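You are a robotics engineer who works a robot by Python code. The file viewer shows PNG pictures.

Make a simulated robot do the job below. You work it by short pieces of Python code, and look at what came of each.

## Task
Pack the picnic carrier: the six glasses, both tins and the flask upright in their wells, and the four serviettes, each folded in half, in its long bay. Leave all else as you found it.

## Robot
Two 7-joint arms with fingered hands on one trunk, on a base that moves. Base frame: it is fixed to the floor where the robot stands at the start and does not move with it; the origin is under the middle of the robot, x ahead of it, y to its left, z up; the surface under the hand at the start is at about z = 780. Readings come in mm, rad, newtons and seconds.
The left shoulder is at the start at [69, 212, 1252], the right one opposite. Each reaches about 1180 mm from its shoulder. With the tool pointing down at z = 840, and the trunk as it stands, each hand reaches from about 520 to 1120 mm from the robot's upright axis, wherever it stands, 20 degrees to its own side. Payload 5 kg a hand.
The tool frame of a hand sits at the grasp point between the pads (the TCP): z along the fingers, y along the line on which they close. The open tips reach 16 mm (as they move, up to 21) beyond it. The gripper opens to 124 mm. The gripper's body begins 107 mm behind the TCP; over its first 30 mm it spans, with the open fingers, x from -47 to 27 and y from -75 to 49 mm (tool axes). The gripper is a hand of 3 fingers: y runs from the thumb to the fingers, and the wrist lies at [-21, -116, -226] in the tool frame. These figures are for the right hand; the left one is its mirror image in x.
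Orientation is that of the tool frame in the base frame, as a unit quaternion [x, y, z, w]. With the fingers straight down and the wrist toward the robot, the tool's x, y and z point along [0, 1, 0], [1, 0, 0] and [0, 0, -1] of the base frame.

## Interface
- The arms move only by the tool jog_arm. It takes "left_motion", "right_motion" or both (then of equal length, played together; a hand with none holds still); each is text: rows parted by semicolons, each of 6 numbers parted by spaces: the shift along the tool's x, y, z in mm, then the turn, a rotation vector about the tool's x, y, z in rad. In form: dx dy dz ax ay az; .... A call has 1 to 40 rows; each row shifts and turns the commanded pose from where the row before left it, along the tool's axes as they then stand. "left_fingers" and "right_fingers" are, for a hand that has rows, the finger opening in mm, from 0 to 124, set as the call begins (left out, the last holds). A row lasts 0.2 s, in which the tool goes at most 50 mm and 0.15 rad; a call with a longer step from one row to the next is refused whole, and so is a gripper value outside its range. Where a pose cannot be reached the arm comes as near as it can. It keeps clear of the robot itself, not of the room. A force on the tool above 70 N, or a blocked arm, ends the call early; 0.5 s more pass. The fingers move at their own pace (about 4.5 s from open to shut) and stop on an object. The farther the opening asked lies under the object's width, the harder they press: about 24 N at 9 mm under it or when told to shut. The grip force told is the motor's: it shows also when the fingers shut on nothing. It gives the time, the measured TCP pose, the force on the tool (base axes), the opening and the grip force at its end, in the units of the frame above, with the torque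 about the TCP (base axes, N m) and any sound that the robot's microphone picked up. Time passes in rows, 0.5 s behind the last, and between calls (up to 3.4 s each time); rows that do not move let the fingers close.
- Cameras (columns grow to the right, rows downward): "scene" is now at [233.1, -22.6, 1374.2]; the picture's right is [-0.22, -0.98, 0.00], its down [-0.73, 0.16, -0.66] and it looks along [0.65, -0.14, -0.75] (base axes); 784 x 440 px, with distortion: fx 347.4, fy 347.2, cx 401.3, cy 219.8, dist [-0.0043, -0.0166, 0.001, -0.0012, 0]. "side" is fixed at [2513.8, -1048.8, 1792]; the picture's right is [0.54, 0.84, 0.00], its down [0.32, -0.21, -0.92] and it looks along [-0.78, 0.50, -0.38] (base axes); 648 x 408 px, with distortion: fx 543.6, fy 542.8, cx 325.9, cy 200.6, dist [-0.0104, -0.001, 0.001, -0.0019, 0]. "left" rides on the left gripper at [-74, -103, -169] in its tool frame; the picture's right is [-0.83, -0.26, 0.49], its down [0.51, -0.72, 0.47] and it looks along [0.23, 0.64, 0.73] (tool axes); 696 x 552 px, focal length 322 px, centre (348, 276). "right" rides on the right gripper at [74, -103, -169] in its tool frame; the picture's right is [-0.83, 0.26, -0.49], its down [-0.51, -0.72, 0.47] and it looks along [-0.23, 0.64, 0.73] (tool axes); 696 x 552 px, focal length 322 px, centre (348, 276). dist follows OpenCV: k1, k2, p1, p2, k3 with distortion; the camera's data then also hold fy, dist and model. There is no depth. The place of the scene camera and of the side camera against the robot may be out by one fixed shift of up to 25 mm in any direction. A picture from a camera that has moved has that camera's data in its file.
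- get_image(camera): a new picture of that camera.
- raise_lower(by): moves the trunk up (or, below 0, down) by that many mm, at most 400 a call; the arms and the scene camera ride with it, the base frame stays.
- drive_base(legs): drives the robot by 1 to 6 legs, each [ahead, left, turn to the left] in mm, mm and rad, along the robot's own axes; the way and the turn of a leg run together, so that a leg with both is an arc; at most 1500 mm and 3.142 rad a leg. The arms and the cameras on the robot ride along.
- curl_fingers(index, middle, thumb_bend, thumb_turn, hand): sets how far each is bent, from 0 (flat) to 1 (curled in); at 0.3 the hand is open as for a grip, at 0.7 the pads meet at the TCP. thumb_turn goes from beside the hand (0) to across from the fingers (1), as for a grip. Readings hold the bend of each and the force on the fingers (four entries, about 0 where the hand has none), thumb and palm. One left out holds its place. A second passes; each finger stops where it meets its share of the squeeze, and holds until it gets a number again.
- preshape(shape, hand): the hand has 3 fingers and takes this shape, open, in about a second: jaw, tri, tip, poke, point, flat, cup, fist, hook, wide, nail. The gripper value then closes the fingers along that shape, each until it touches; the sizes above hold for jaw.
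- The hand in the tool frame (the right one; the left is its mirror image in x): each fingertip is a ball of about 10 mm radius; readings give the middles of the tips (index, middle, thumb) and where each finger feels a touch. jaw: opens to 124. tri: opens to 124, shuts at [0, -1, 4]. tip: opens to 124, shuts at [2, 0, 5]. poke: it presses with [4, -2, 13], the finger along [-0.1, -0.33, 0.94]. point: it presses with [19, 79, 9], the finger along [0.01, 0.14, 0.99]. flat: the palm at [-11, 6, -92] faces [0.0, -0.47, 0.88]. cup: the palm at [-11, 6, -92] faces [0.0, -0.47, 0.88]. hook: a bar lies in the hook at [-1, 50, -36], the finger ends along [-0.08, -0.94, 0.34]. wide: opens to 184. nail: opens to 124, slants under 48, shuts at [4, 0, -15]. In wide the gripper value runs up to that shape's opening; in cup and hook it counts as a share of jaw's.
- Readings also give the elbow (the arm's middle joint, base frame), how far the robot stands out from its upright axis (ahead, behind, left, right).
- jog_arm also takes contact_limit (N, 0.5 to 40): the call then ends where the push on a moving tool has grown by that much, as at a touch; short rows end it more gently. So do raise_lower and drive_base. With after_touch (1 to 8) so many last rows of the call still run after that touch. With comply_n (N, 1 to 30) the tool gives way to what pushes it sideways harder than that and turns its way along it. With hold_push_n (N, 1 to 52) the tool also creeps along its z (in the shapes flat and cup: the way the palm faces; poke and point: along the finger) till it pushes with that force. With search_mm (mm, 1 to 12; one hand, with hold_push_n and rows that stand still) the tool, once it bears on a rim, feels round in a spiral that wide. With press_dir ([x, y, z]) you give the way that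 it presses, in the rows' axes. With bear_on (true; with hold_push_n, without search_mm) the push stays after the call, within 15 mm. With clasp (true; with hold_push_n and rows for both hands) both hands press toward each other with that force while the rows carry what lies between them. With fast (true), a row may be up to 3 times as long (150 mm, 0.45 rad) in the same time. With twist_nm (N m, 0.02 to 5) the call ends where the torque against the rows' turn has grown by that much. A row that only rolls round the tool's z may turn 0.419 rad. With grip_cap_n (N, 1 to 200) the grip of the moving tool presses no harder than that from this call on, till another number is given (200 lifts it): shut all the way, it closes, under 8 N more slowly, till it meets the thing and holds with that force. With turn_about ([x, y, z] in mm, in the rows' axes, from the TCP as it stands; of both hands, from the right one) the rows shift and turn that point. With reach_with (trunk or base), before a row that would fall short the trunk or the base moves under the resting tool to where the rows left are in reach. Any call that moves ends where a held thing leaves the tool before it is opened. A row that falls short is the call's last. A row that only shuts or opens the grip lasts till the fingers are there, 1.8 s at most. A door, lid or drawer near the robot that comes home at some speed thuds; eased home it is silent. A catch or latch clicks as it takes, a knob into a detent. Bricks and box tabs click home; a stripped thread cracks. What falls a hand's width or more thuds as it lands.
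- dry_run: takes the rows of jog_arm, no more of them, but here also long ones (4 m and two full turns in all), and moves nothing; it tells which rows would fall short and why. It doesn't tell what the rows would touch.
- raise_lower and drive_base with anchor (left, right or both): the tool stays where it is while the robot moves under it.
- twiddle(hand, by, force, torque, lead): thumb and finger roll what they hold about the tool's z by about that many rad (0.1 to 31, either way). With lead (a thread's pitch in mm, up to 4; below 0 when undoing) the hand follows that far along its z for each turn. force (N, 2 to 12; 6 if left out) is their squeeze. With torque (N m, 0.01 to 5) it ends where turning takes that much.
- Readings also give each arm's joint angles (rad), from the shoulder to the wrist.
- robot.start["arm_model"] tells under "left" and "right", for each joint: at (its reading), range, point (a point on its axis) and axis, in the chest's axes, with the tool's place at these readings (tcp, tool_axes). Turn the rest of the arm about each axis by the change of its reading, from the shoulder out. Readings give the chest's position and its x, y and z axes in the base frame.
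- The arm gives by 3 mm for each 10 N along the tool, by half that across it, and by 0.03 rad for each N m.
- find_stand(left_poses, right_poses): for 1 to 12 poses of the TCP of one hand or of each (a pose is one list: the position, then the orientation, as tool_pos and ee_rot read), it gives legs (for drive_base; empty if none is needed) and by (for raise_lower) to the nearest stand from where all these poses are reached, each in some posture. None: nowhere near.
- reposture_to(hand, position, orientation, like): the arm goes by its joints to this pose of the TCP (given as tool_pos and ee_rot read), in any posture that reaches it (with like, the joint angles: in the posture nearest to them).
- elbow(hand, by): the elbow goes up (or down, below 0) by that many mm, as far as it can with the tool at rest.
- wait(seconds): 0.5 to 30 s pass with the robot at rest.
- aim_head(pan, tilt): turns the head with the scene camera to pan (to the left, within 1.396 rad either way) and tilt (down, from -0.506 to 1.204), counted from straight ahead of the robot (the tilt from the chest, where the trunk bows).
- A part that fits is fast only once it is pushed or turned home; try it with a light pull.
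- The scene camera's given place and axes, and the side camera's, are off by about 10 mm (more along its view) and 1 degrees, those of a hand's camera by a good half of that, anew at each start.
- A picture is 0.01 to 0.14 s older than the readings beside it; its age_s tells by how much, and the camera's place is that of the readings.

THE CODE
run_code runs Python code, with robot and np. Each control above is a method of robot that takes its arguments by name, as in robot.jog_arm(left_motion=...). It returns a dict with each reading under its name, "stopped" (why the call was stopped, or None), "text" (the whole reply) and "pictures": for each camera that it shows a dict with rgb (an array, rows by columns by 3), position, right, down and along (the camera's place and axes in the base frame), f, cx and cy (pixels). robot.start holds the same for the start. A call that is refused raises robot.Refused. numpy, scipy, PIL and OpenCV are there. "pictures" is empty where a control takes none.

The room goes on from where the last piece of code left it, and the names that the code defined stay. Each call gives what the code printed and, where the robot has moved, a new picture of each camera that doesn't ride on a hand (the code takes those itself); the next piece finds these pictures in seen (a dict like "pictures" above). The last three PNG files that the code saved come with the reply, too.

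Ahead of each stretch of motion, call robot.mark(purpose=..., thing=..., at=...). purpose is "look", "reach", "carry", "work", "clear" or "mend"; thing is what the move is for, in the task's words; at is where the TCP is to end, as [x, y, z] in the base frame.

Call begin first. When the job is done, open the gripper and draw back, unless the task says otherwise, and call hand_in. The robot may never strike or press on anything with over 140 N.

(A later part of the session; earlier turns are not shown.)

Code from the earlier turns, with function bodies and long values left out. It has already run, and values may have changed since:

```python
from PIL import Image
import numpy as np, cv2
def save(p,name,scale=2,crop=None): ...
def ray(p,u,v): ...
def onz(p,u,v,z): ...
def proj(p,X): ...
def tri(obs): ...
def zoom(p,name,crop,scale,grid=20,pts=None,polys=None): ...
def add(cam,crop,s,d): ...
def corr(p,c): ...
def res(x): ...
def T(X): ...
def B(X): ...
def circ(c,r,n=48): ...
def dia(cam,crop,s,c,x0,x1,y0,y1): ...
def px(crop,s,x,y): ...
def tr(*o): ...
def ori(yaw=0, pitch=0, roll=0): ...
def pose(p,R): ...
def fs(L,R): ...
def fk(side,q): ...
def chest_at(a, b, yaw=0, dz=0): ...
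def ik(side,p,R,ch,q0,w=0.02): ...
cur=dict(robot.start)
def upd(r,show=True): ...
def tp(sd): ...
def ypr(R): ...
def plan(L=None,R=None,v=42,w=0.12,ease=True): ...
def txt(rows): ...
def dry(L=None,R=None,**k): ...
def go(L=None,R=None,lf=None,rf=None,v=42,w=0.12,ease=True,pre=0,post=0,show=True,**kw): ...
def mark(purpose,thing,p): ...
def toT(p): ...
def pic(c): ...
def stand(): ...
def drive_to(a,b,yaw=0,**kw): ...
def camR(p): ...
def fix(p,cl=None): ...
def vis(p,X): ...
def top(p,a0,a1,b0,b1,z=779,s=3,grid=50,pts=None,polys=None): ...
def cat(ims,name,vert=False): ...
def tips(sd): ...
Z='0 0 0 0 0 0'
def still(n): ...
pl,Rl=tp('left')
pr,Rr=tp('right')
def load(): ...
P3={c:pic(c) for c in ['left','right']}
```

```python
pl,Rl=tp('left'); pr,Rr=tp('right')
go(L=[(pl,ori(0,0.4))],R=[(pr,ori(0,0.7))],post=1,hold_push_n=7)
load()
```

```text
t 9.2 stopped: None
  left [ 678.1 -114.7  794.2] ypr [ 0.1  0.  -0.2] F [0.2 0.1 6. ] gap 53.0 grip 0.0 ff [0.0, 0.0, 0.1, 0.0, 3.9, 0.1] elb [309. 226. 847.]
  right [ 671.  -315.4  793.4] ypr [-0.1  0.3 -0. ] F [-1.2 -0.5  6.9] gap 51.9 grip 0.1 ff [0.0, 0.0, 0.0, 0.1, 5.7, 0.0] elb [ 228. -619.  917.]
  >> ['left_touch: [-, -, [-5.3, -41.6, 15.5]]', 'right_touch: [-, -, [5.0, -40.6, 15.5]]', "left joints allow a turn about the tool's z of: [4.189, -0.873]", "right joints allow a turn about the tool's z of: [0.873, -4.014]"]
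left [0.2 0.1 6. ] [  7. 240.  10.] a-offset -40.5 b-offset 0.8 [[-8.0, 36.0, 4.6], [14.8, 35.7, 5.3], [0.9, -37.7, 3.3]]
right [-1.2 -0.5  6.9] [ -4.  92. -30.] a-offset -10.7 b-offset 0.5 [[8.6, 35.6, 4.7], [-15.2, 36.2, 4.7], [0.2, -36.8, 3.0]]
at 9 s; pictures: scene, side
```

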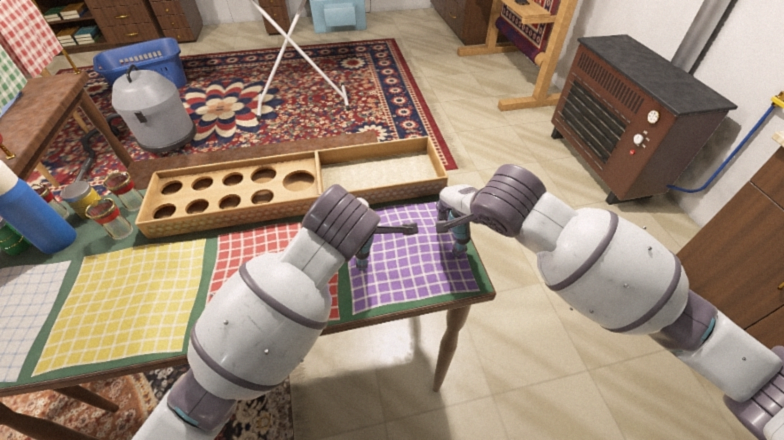

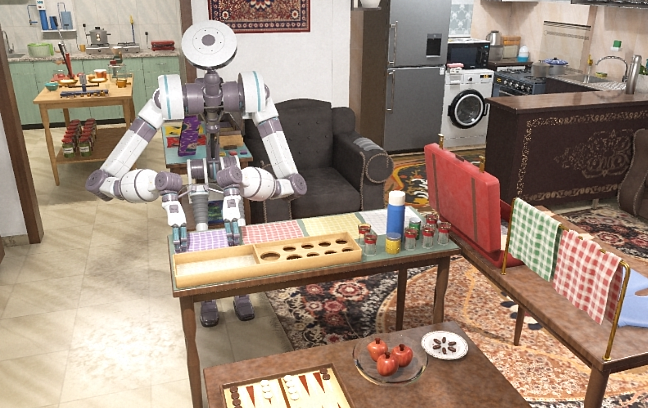

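```python
mark('work','purple serviette',[671,-315,793])
upd(robot.jog_arm(left_motion='0 0 0 0.009 0 0; '+still(9),right_motion='0 0 0 0.002 0 0; '+still(9),left_fingers=0,right_fingers=0,hold_push_n=7))
load()
P4={c:pic(c) for c in ['left','right','scene','side']}
cat([Image.fromarray(P4[c]['rgb']).resize((870,690),Image.BICUBIC) for c in ['left','right']],'a.png')
cat([top(fix(P4[c]),510,830,-370,-50,s=2.5) for c in ['left','right']],'b.png')
```

```text
t 11.7 stopped: None
  left [ 678.3 -114.5  794.6] ypr [ 0.1 -0.3 -0.2] F [ 1.9 -0.3  3.2] gap 15.2 grip 21.1 ff [2.8, 0.1, 0.0, 0.0, 0.0, 0.1] elb [311. 226. 847.]
  right [ 670.4 -314.6  794.8] ypr [-0. -0.  0.] F [-4.7  0.8 10.5] gap 0.0 grip 0.1 ff [0.1, 0.1, 0.1, 0.1, 9.7, 0.0] elb [ 230. -617.  917.]
  >> ['left_mean force: [-0.68, -0.25, 6.91]', 'left_touch: [[-14.1, 8.6, 15.8], -, -]', 'right_mean force: [-2.71, 1.1, 7.54]', 'right_touch: [-, -, [4.3, -26.1, 16.7]]', "left joints allow a turn about the tool's z of: [4.189, -0.873]", "right joints allow a turn about the tool's z of: [0.873, -4.014]"]
left [ 1.9 -0.3  3.2] [-42. -74.  20.] a-offset 14.3 b-offset -11.6 [[-8.4, 5.7, 6.7], [15.1, 24.1, 5.3], [0.0, -21.3, 2.5]]
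right [-4.7  0.8 10.5] [ 19. 347. -10.] a-offset -26.4 b-offset 0.7 [[9.5, 3.8, 4.6], [-15.2, 3.0, 5.7], [-0.4, -21.4, 5.3]]
at 13 s; pictures: scene, side, a.png, b.png
```

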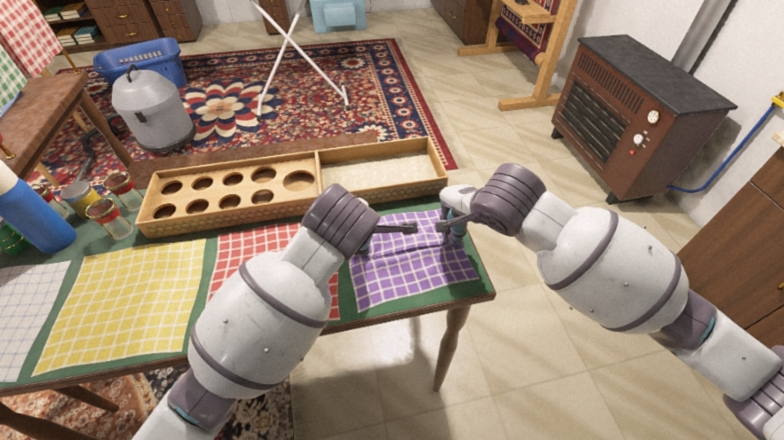

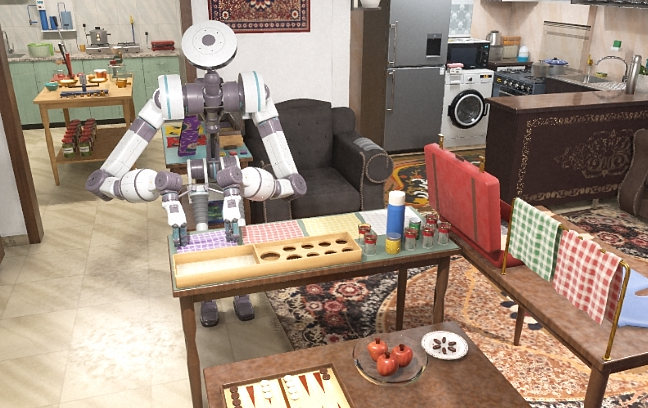

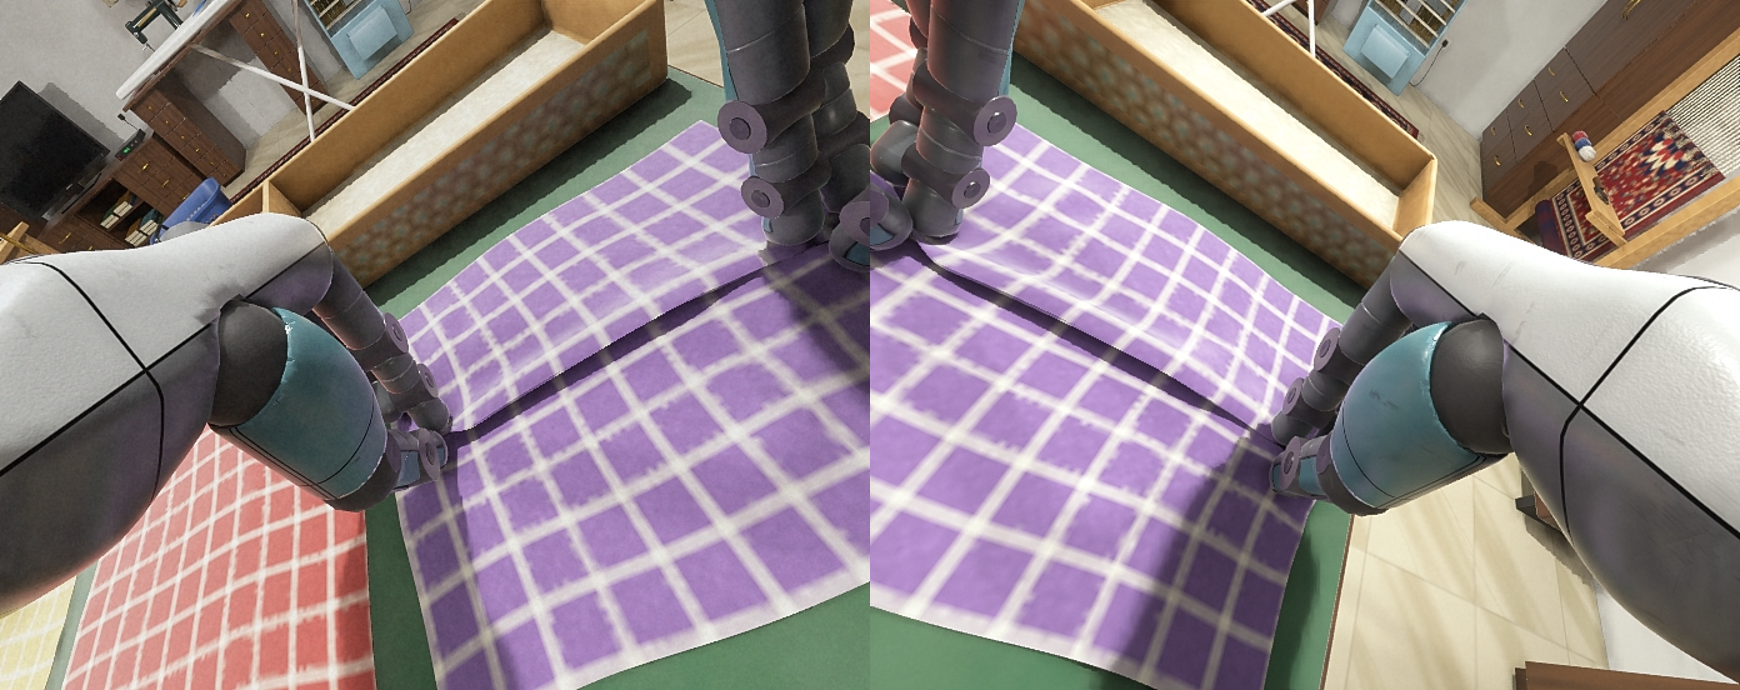

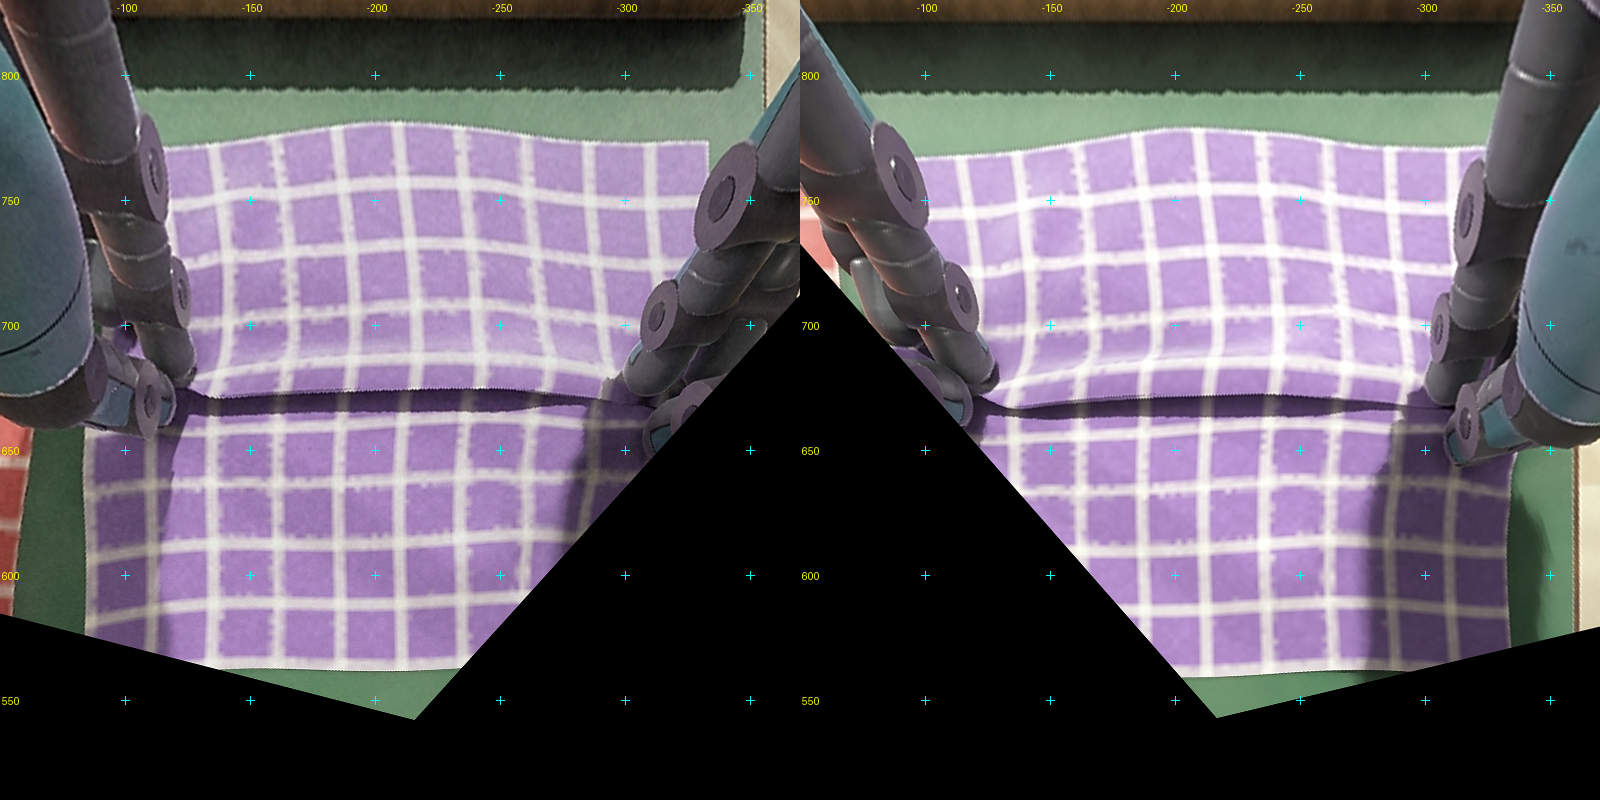

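```python
mark('carry','purple serviette',[674,-315,840])
up=lambda l:'; '.join('0 0 %.2f 0 0 0'%-x for x in l)
m=up([1.5,1,1,1.5,3,6,10,12,10])
upd(robot.jog_arm(left_motion=m,right_motion=m))
load()
P4={c:pic(c) for c in ['left','right','scene','side']}
cat([Image.fromarray(P4[c]['rgb']).resize((870,690),Image.BICUBIC) for c in ['left','right']],'a.png')
zoom(P4['side'],'b.png',(150,190,280,290),8,grid=0)
```

```text
t 14.7 stopped: stopped in row 8 (left hand): the held thing left the tool; the commanded pose is now the measured one
  left [ 678.9 -114.9  817.4] ypr [ 0.1 -0.4 -0.1] F [-0.1 -0.1 -0.1] gap 0.0 grip 0.1 ff [0.0, 0.0, 0.1, 0.1, 0.0, 0.0] elb [320. 222. 852.]
  right [ 671.3 -316.   815.3] ypr [-0.1  0.3 -0.1] F [-0.2 -0.1 -0.4] gap 0.0 grip 21.6 ff [0.0, 0.1, 0.0, 0.0, 0.1, 0.0] elb [ 236. -620.  922.]
  >> ["left joints allow a turn about the tool's z of: [4.189, -0.873]", "right joints allow a turn about the tool's z of: [0.873, -4.014]", 'stopped in row 8 (left hand): the held thing left the tool; the commanded pose is now the measured one']
left [-0.1 -0.1 -0.1] [ 20. -36.  30.] a-offset 74.0 b-offset 44.0 [[-9.2, -0.3, 2.9], [15.0, 12.0, 3.9], [5.0, -2.9, 0.1]]
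right [-0.2 -0.1 -0.4] [ 42. -40.   0.] a-offset 85.7 b-offset 88.7 [[11.0, 0.4, 4.1], [-13.9, -0.6, 3.1], [-0.5, -8.1, 4.4]]
at 15 s; pictures: scene, side, a.png, b.png
```

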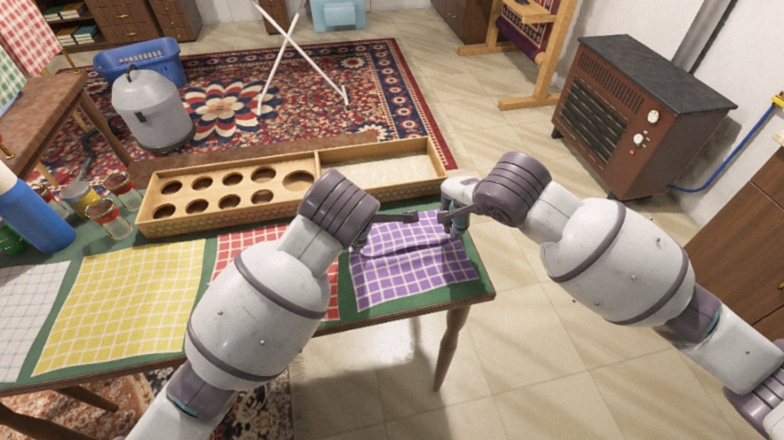

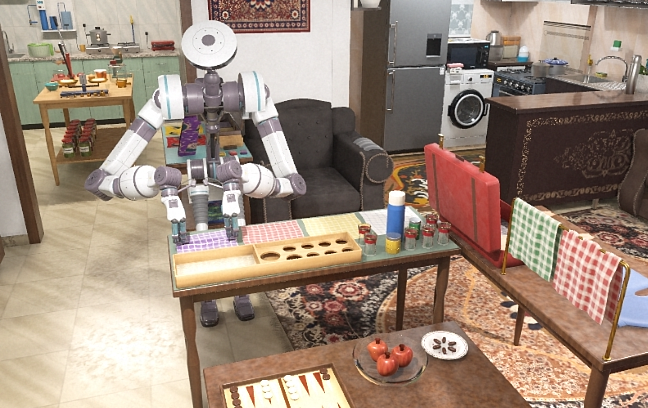

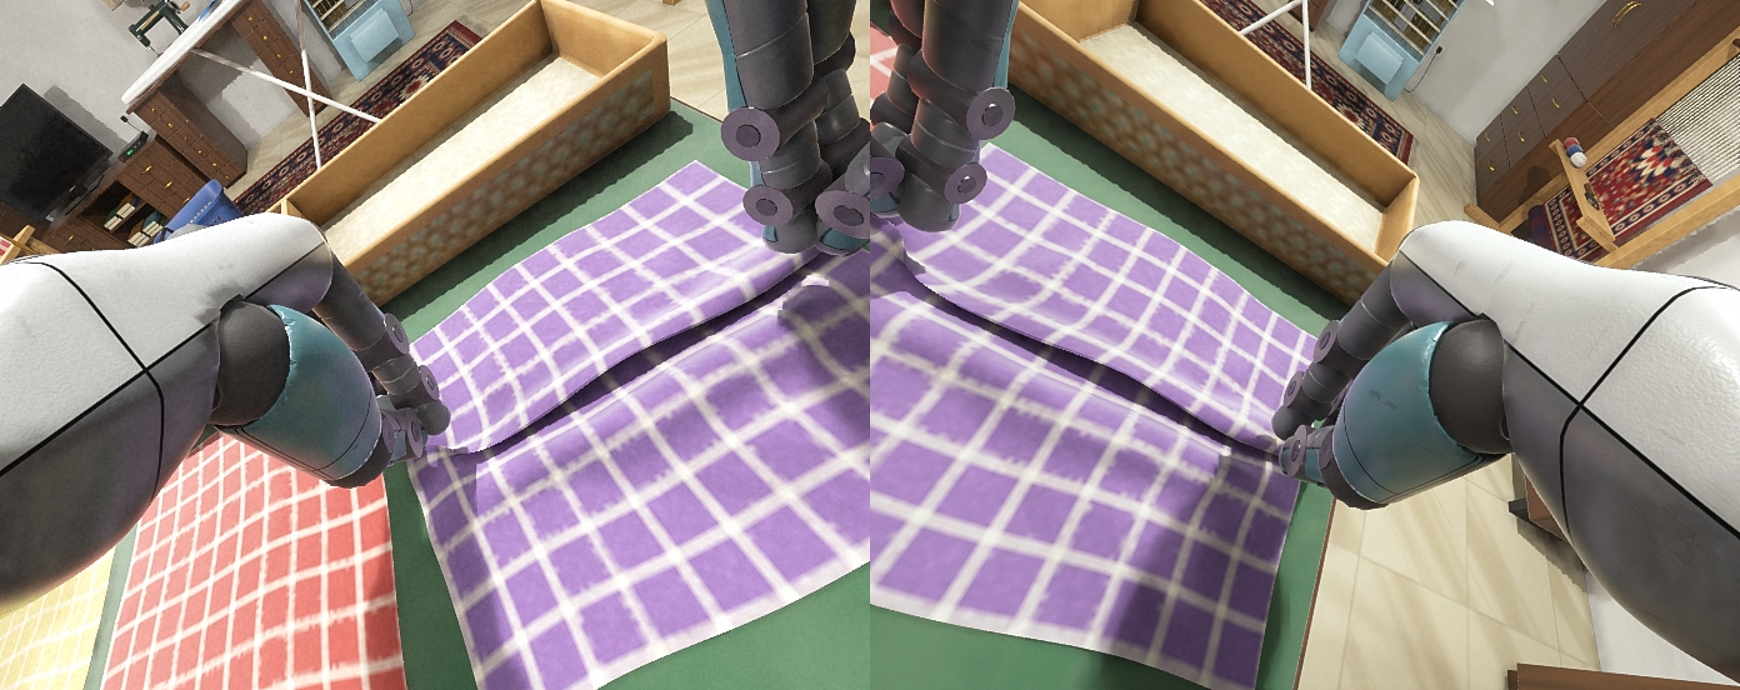

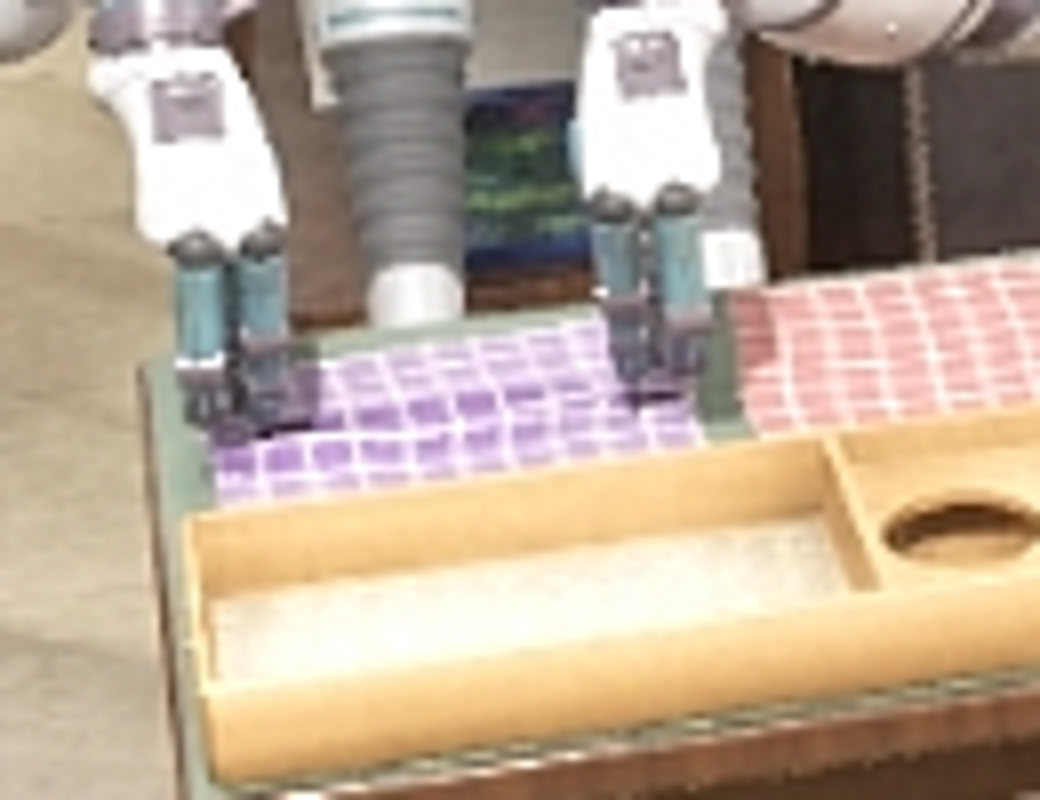

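```python
cat([Image.fromarray(P4['left']['rgb']).crop((270,270,450,450)).resize((800,800),Image.BICUBIC),Image.fromarray(P4['right']['rgb']).crop((0,100,180,280)).resize((800,800),Image.BICUBIC)],'a.png')
cat([Image.fromarray(P4['left']['rgb']).crop((516,110,696,290)).resize((800,800),Image.BICUBIC),Image.fromarray(P4['right']['rgb']).crop((250,280,430,460)).resize((800,800),Image.BICUBIC)],'b.png')
cat([top(fix(P4[c]),510,830,-370,-50,s=2.5) for c in ['left','right']],'c.png')
```

```text
at 15 s; pictures: a.png, b.png, c.png
```

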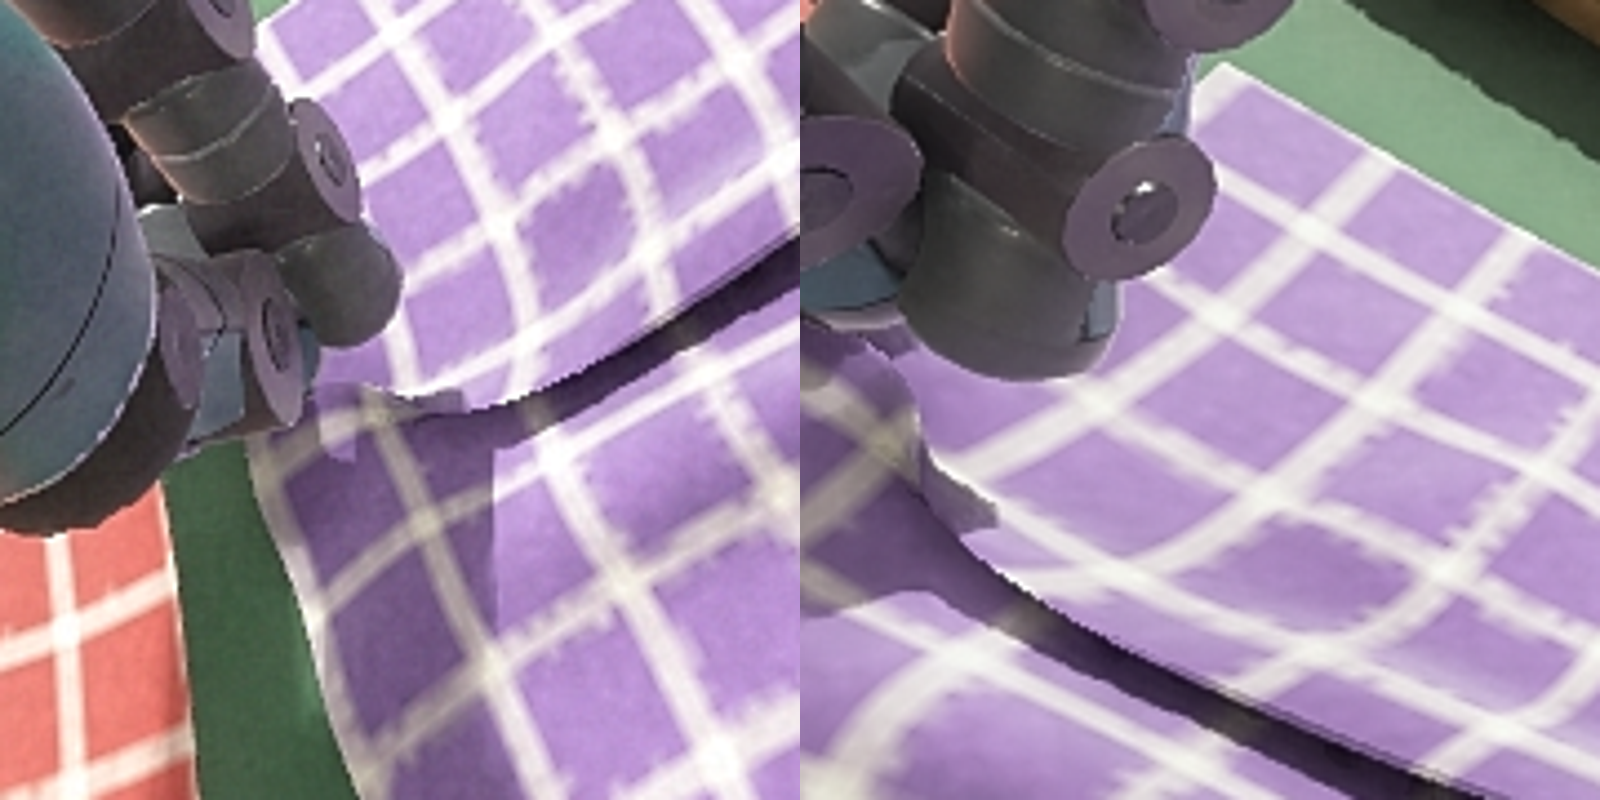

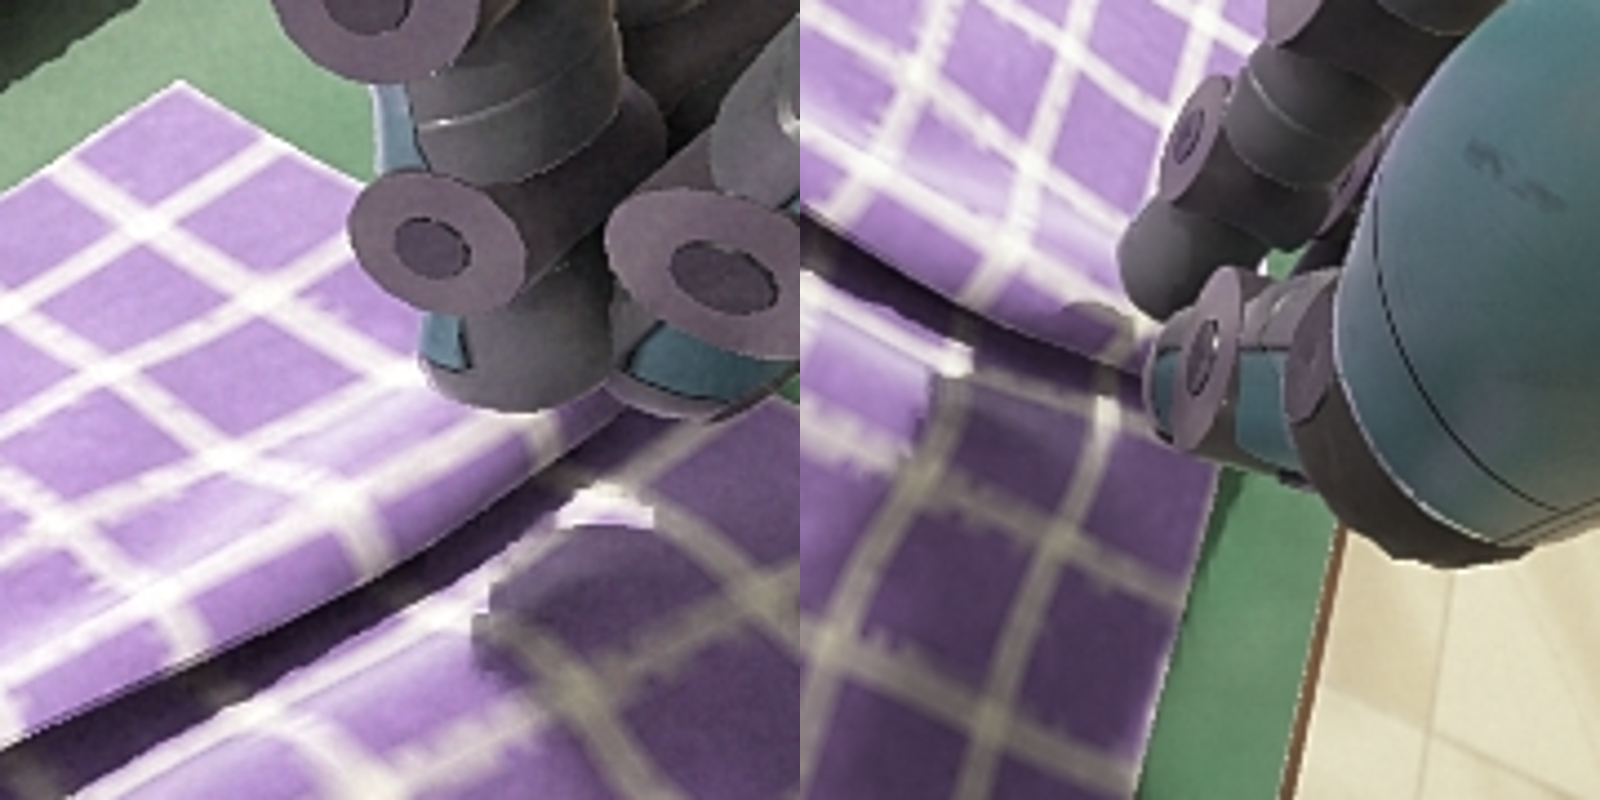

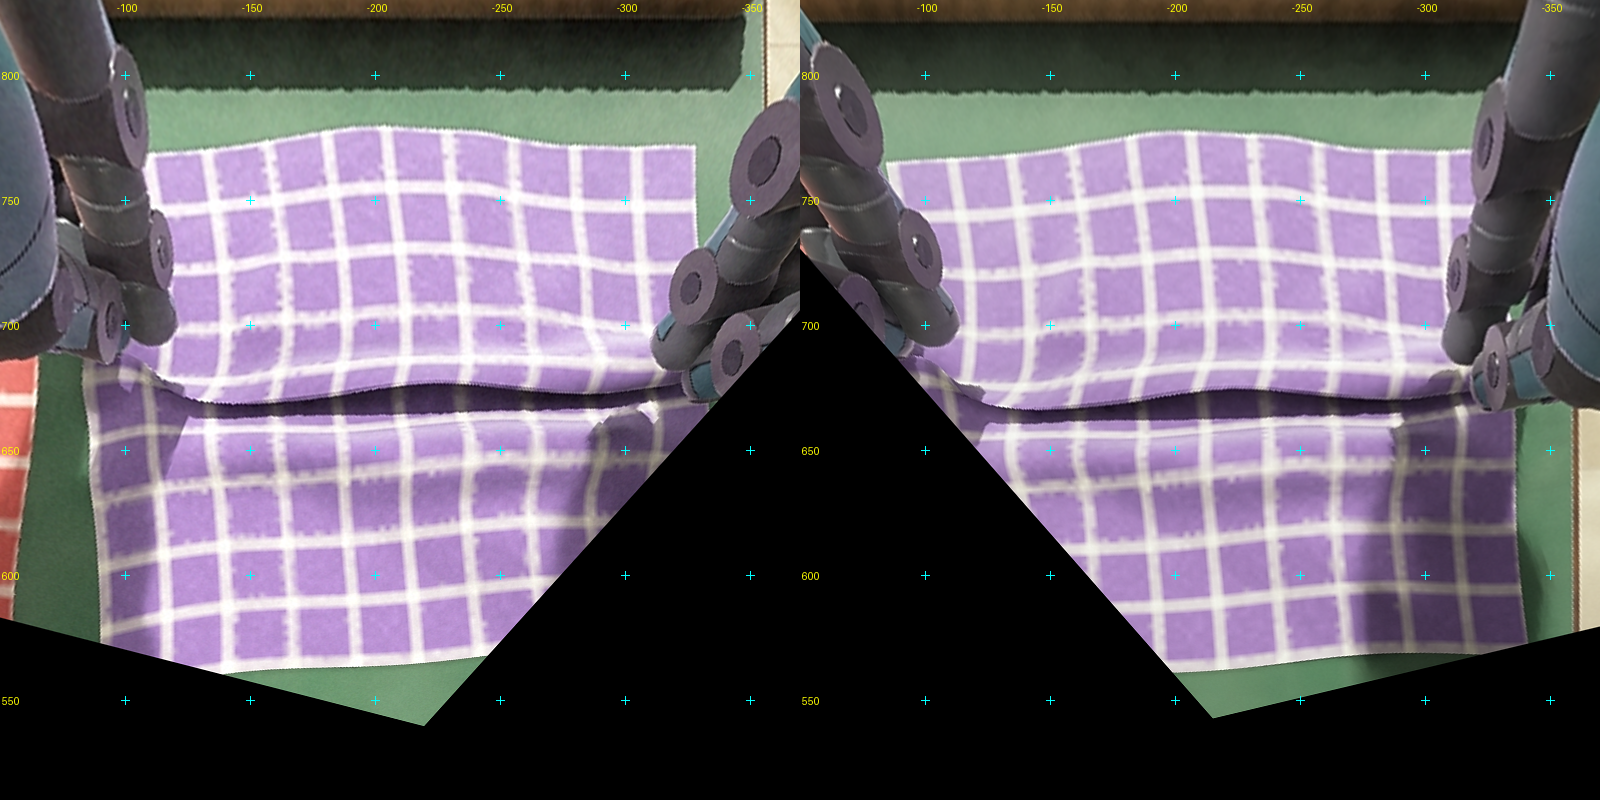

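```python
s_=800/180
def t2(Pd,l,r):
    X,e=tri([(fix(Pd['left']),*l),(fix(Pd['right']),*r)]); return X.round(1),e
print(t2(P4,px((516,110),s_,345,505),px((250,280),s_,210,245)))
print(t2(P4,px((516,110),s_,545,440),px((250,280),s_,325,345)))
print(t2(P4,px((516,110),s_,600,495),px((250,280),s_,160,360)))
print(t2(P4,px((516,110),s_,180,85),px((0,0),1,0,0))[0]*0, onz(fix(P4['left']),*px((516,110),s_,180,85),779))
print('left side',t2(P4,px((270,270),s_,525,335),px((0,100),s_,320,575)),t2(P4,px((270,270),s_,375,408),px((0,100),s_,90,445)))
print(tips('left'),tips('right'))
```

```text
(array([ 681.9, -288.5,  782.5]), [array([0.4, 0.5]), array([ 0.3, -0.5])])
(array([ 679.5, -314.8,  775.5]), [array([0.6, 0.7]), array([ 0.3, -0.6])])
(array([ 638.1, -275.9,  839.1]), [array([3.8, 3.6]), array([ 1.7, -3.8])])
[ 0. -0.  0.] [ 770.662 -327.445  779.   ]
left side (array([ 677.5, -137. ,  777.4]), [array([1.1, 1.8]), array([ 1.6, -2.1])]) (array([ 676.3, -110.1,  782.3]), [array([1.1, 1.9]), array([ 1.8, -2.3])])
[[ 678.608 -124.132  814.524]
 [ 690.838  -99.902  813.383]
 [ 675.99  -109.932  817.308]] [[ 671.722 -305.035  811.18 ]
 [ 670.671 -329.931  812.225]
 [ 663.203 -316.521  810.853]]
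at 15 s; pictures: none, as the robot has not moved
```

```python
def topa(p,a0,a1,b0,b1,z=779,s=4): return np.array(top(p,a0,a1,b0,b1,z,s,grid=0)).astype(float)
A=topa(fix(P4['left']),560,790,-280,-150); Bm=topa(fix(P4['right']),560,790,-280,-150)
ga=A[...,1]/A.sum(2); gb=Bm[...,1]/Bm.sum(2)
for a in range(770,565,-8):
    r=int((790-a)*4); x=ga[r-6:r+6].mean(0); y=gb[r-6:r+6].mean(0); x=x-x.mean(); y=y-y.mean()
    c=np.array([np.sum(x[40:-40]*y[40+k:len(y)-40+k]) for k in range(-30,31)]); k=c.argmax()
    kk=k+0.5*(c[k-1]-c[k+1])/(c[k-1]-2*c[k]+c[k+1]) if 0<k<60 else k
    print(a,round((kk-30)/4,2),'h~',round((kk-30)/4*205/54,1))
zoom(P4['scene'],'a.png',(335,195,495,320),9,grid=0)
zoom(P4['left'],'b.png',(330,170,696,420),4,grid=0)
```

```text
code21:4: RuntimeWarning: invalid value encountered in divide
  ga=A[...,1]/A.sum(2); gb=Bm[...,1]/Bm.sum(2)
770 1.68 h~ 6.4
762 1.64 h~ 6.2
754 2.2 h~ 8.4
746 1.74 h~ 6.6
738 1.67 h~ 6.3
730 1.87 h~ 7.1
722 1.73 h~ 6.6
714 1.7 h~ 6.4
706 1.43 h~ 5.4
698 1.7 h~ 6.5
690 1.68 h~ 6.4
682 0.24 h~ 0.9
674 0.22 h~ 0.8
666 1.57 h~ 5.9
658 0.29 h~ 1.1
650 -0.66 h~ -2.5
642 0.11 h~ 0.4
634 0.71 h~ 2.7
626 1.44 h~ 5.5
618 1.72 h~ 6.5
610 -7.5 h~ -28.5
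602 -7.5 h~ -28.5
594 -7.5 h~ -28.5
586 -7.5 h~ -28.5
578 -7.5 h~ -28.5
570 -7.5 h~ -28.5
at 15 s; pictures: a.png, b.png
```

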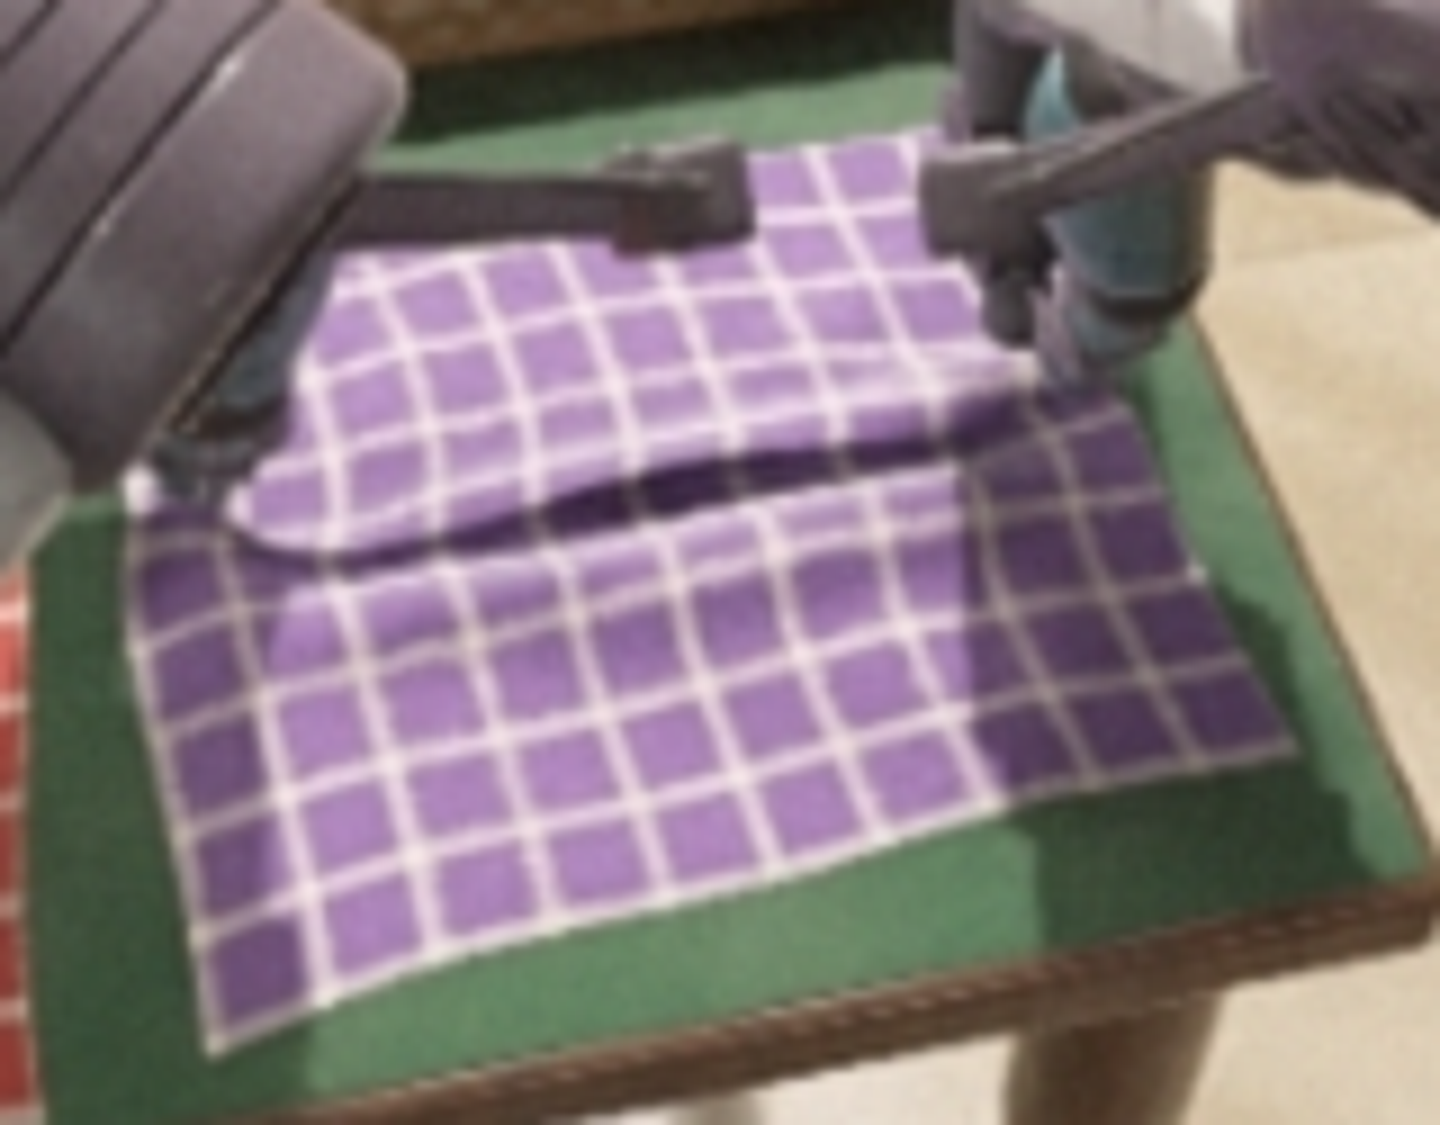

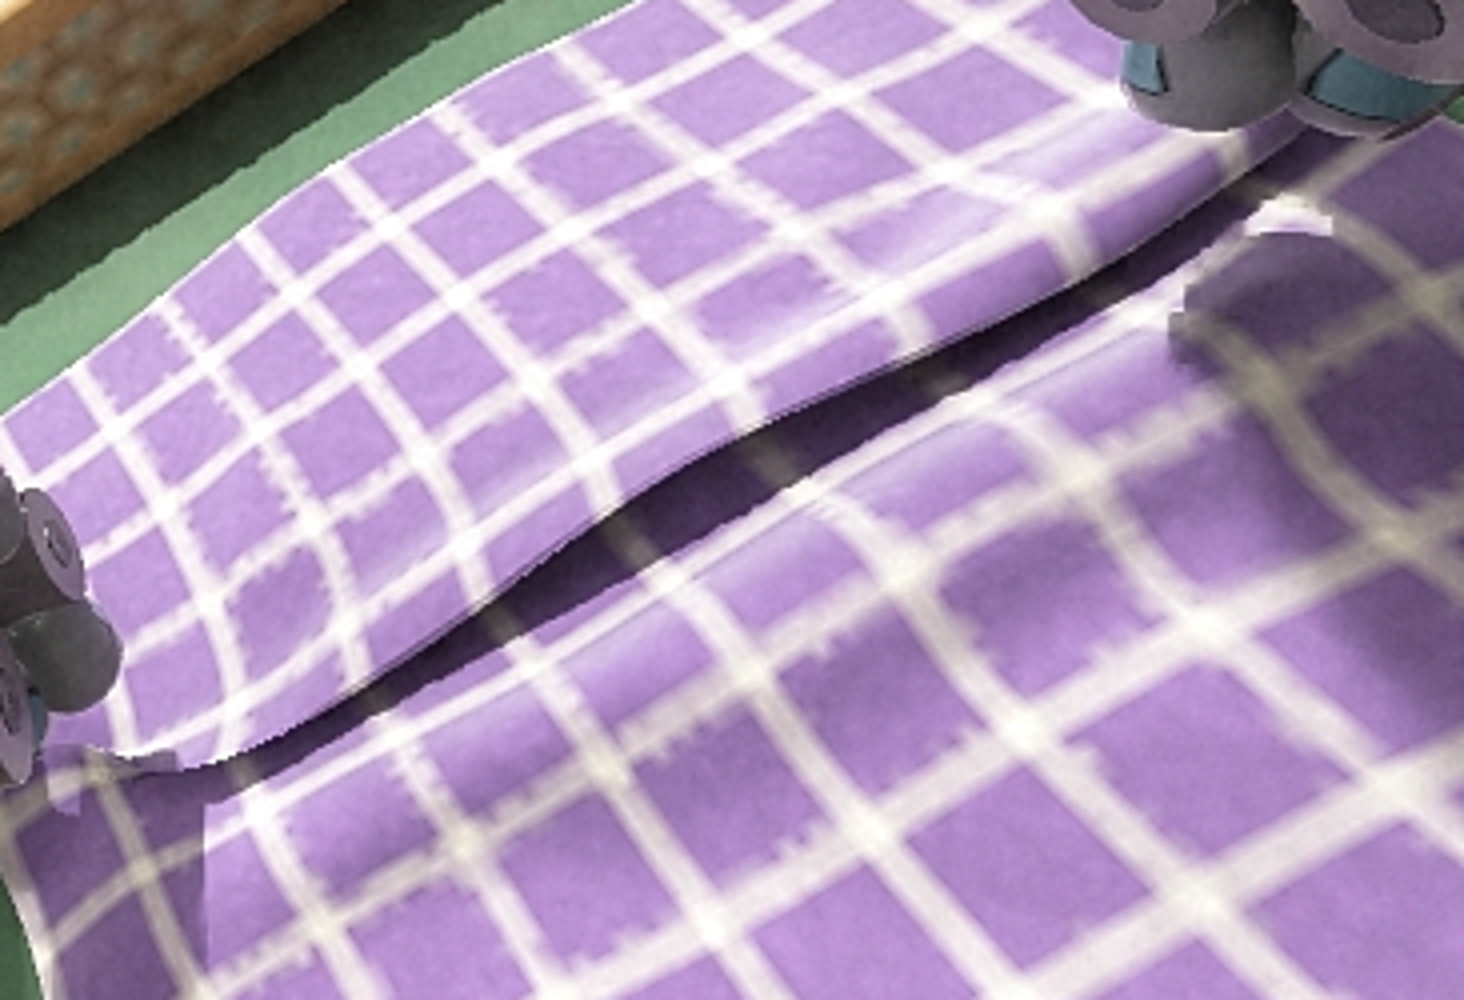

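```python
mark('mend','purple serviette',[671,-312,792])
upd(robot.preshape(shape='tip',hand='left'),False); upd(robot.preshape(shape='tip',hand='right'))
print(cur['left_fingertips'],cur['right_fingertips'])
go(L=[([664,-114,806],ori(0,0))],R=[([672,-314,806],ori(0,0))],lf=32,rf=32,v=3)
print(cur['left_fingertips'],cur['right_fingertips'])
P4={c:pic(c) for c in ['left','right']}
cat([Image.fromarray(P4[c]['rgb']).resize((870,690),Image.BICUBIC) for c in ['left','right']],'a.png')
cat([top(fix(P4[c]),510,830,-370,-50,s=2.5,pts=tips(c)) for c in ['left','right']],'b.png')
```

```text
t 17.1 stopped: None
  left [ 678.9 -114.8  817.5] ypr [ 0.1 -0.6  0. ] F [-0.2 -0.1  0.2] gap 121.7 grip 0.0 ff [0.1, 0.1, 0.1, 0.0, 0.1, 0.0] elb [320. 221. 852.]
  right [ 671.4 -315.8  815.6] ypr [-0.1  0.3 -0.1] F [-0.4  0.2 -0.2] gap 115.8 grip 0.1 ff [0.1, 0.0, 0.0, 0.0, 0.1, 0.0] elb [ 236. -620.  922.]
[[0.0, 69.4, 3.7], [12.4, -4.3, -57.2], [-0.5, -71.3, 2.0]] [[2.2, 67.9, 3.9], [-12.9, -7.3, -52.4], [-0.7, -68.0, 2.9]]
t 19.3 stopped: None
  left [ 663.9 -113.8  805.4] ypr [ 0.1  0.  -0.2] F [-0.3 -0.4 -0.1] gap 33.1 grip 2.3 ff [0.0, 0.0, 0.0, 0.1, 0.1, 0.0] elb [304. 227. 844.]
  right [ 671.8 -314.3  805.6] ypr [-0.1 -0.3 -0. ] F [-0.3  0.  -0.2] gap 33.1 grip 0.0 ff [0.0, 0.0, 0.0, 0.1, 0.0, 0.1] elb [ 235. -617.  919.]
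  >> ["left joints allow a turn about the tool's z of: [4.189, -0.873]", "right joints allow a turn about the tool's z of: [0.873, -4.014]"]
[[-1.3, 22.0, 5.1], [12.4, -4.3, -57.2], [-0.1, -28.0, 2.3]] [[2.3, 25.2, 5.3], [-12.8, -3.8, -56.1], [0.0, -27.3, 2.7]]
at 19 s; pictures: scene, side, a.png, b.png
```

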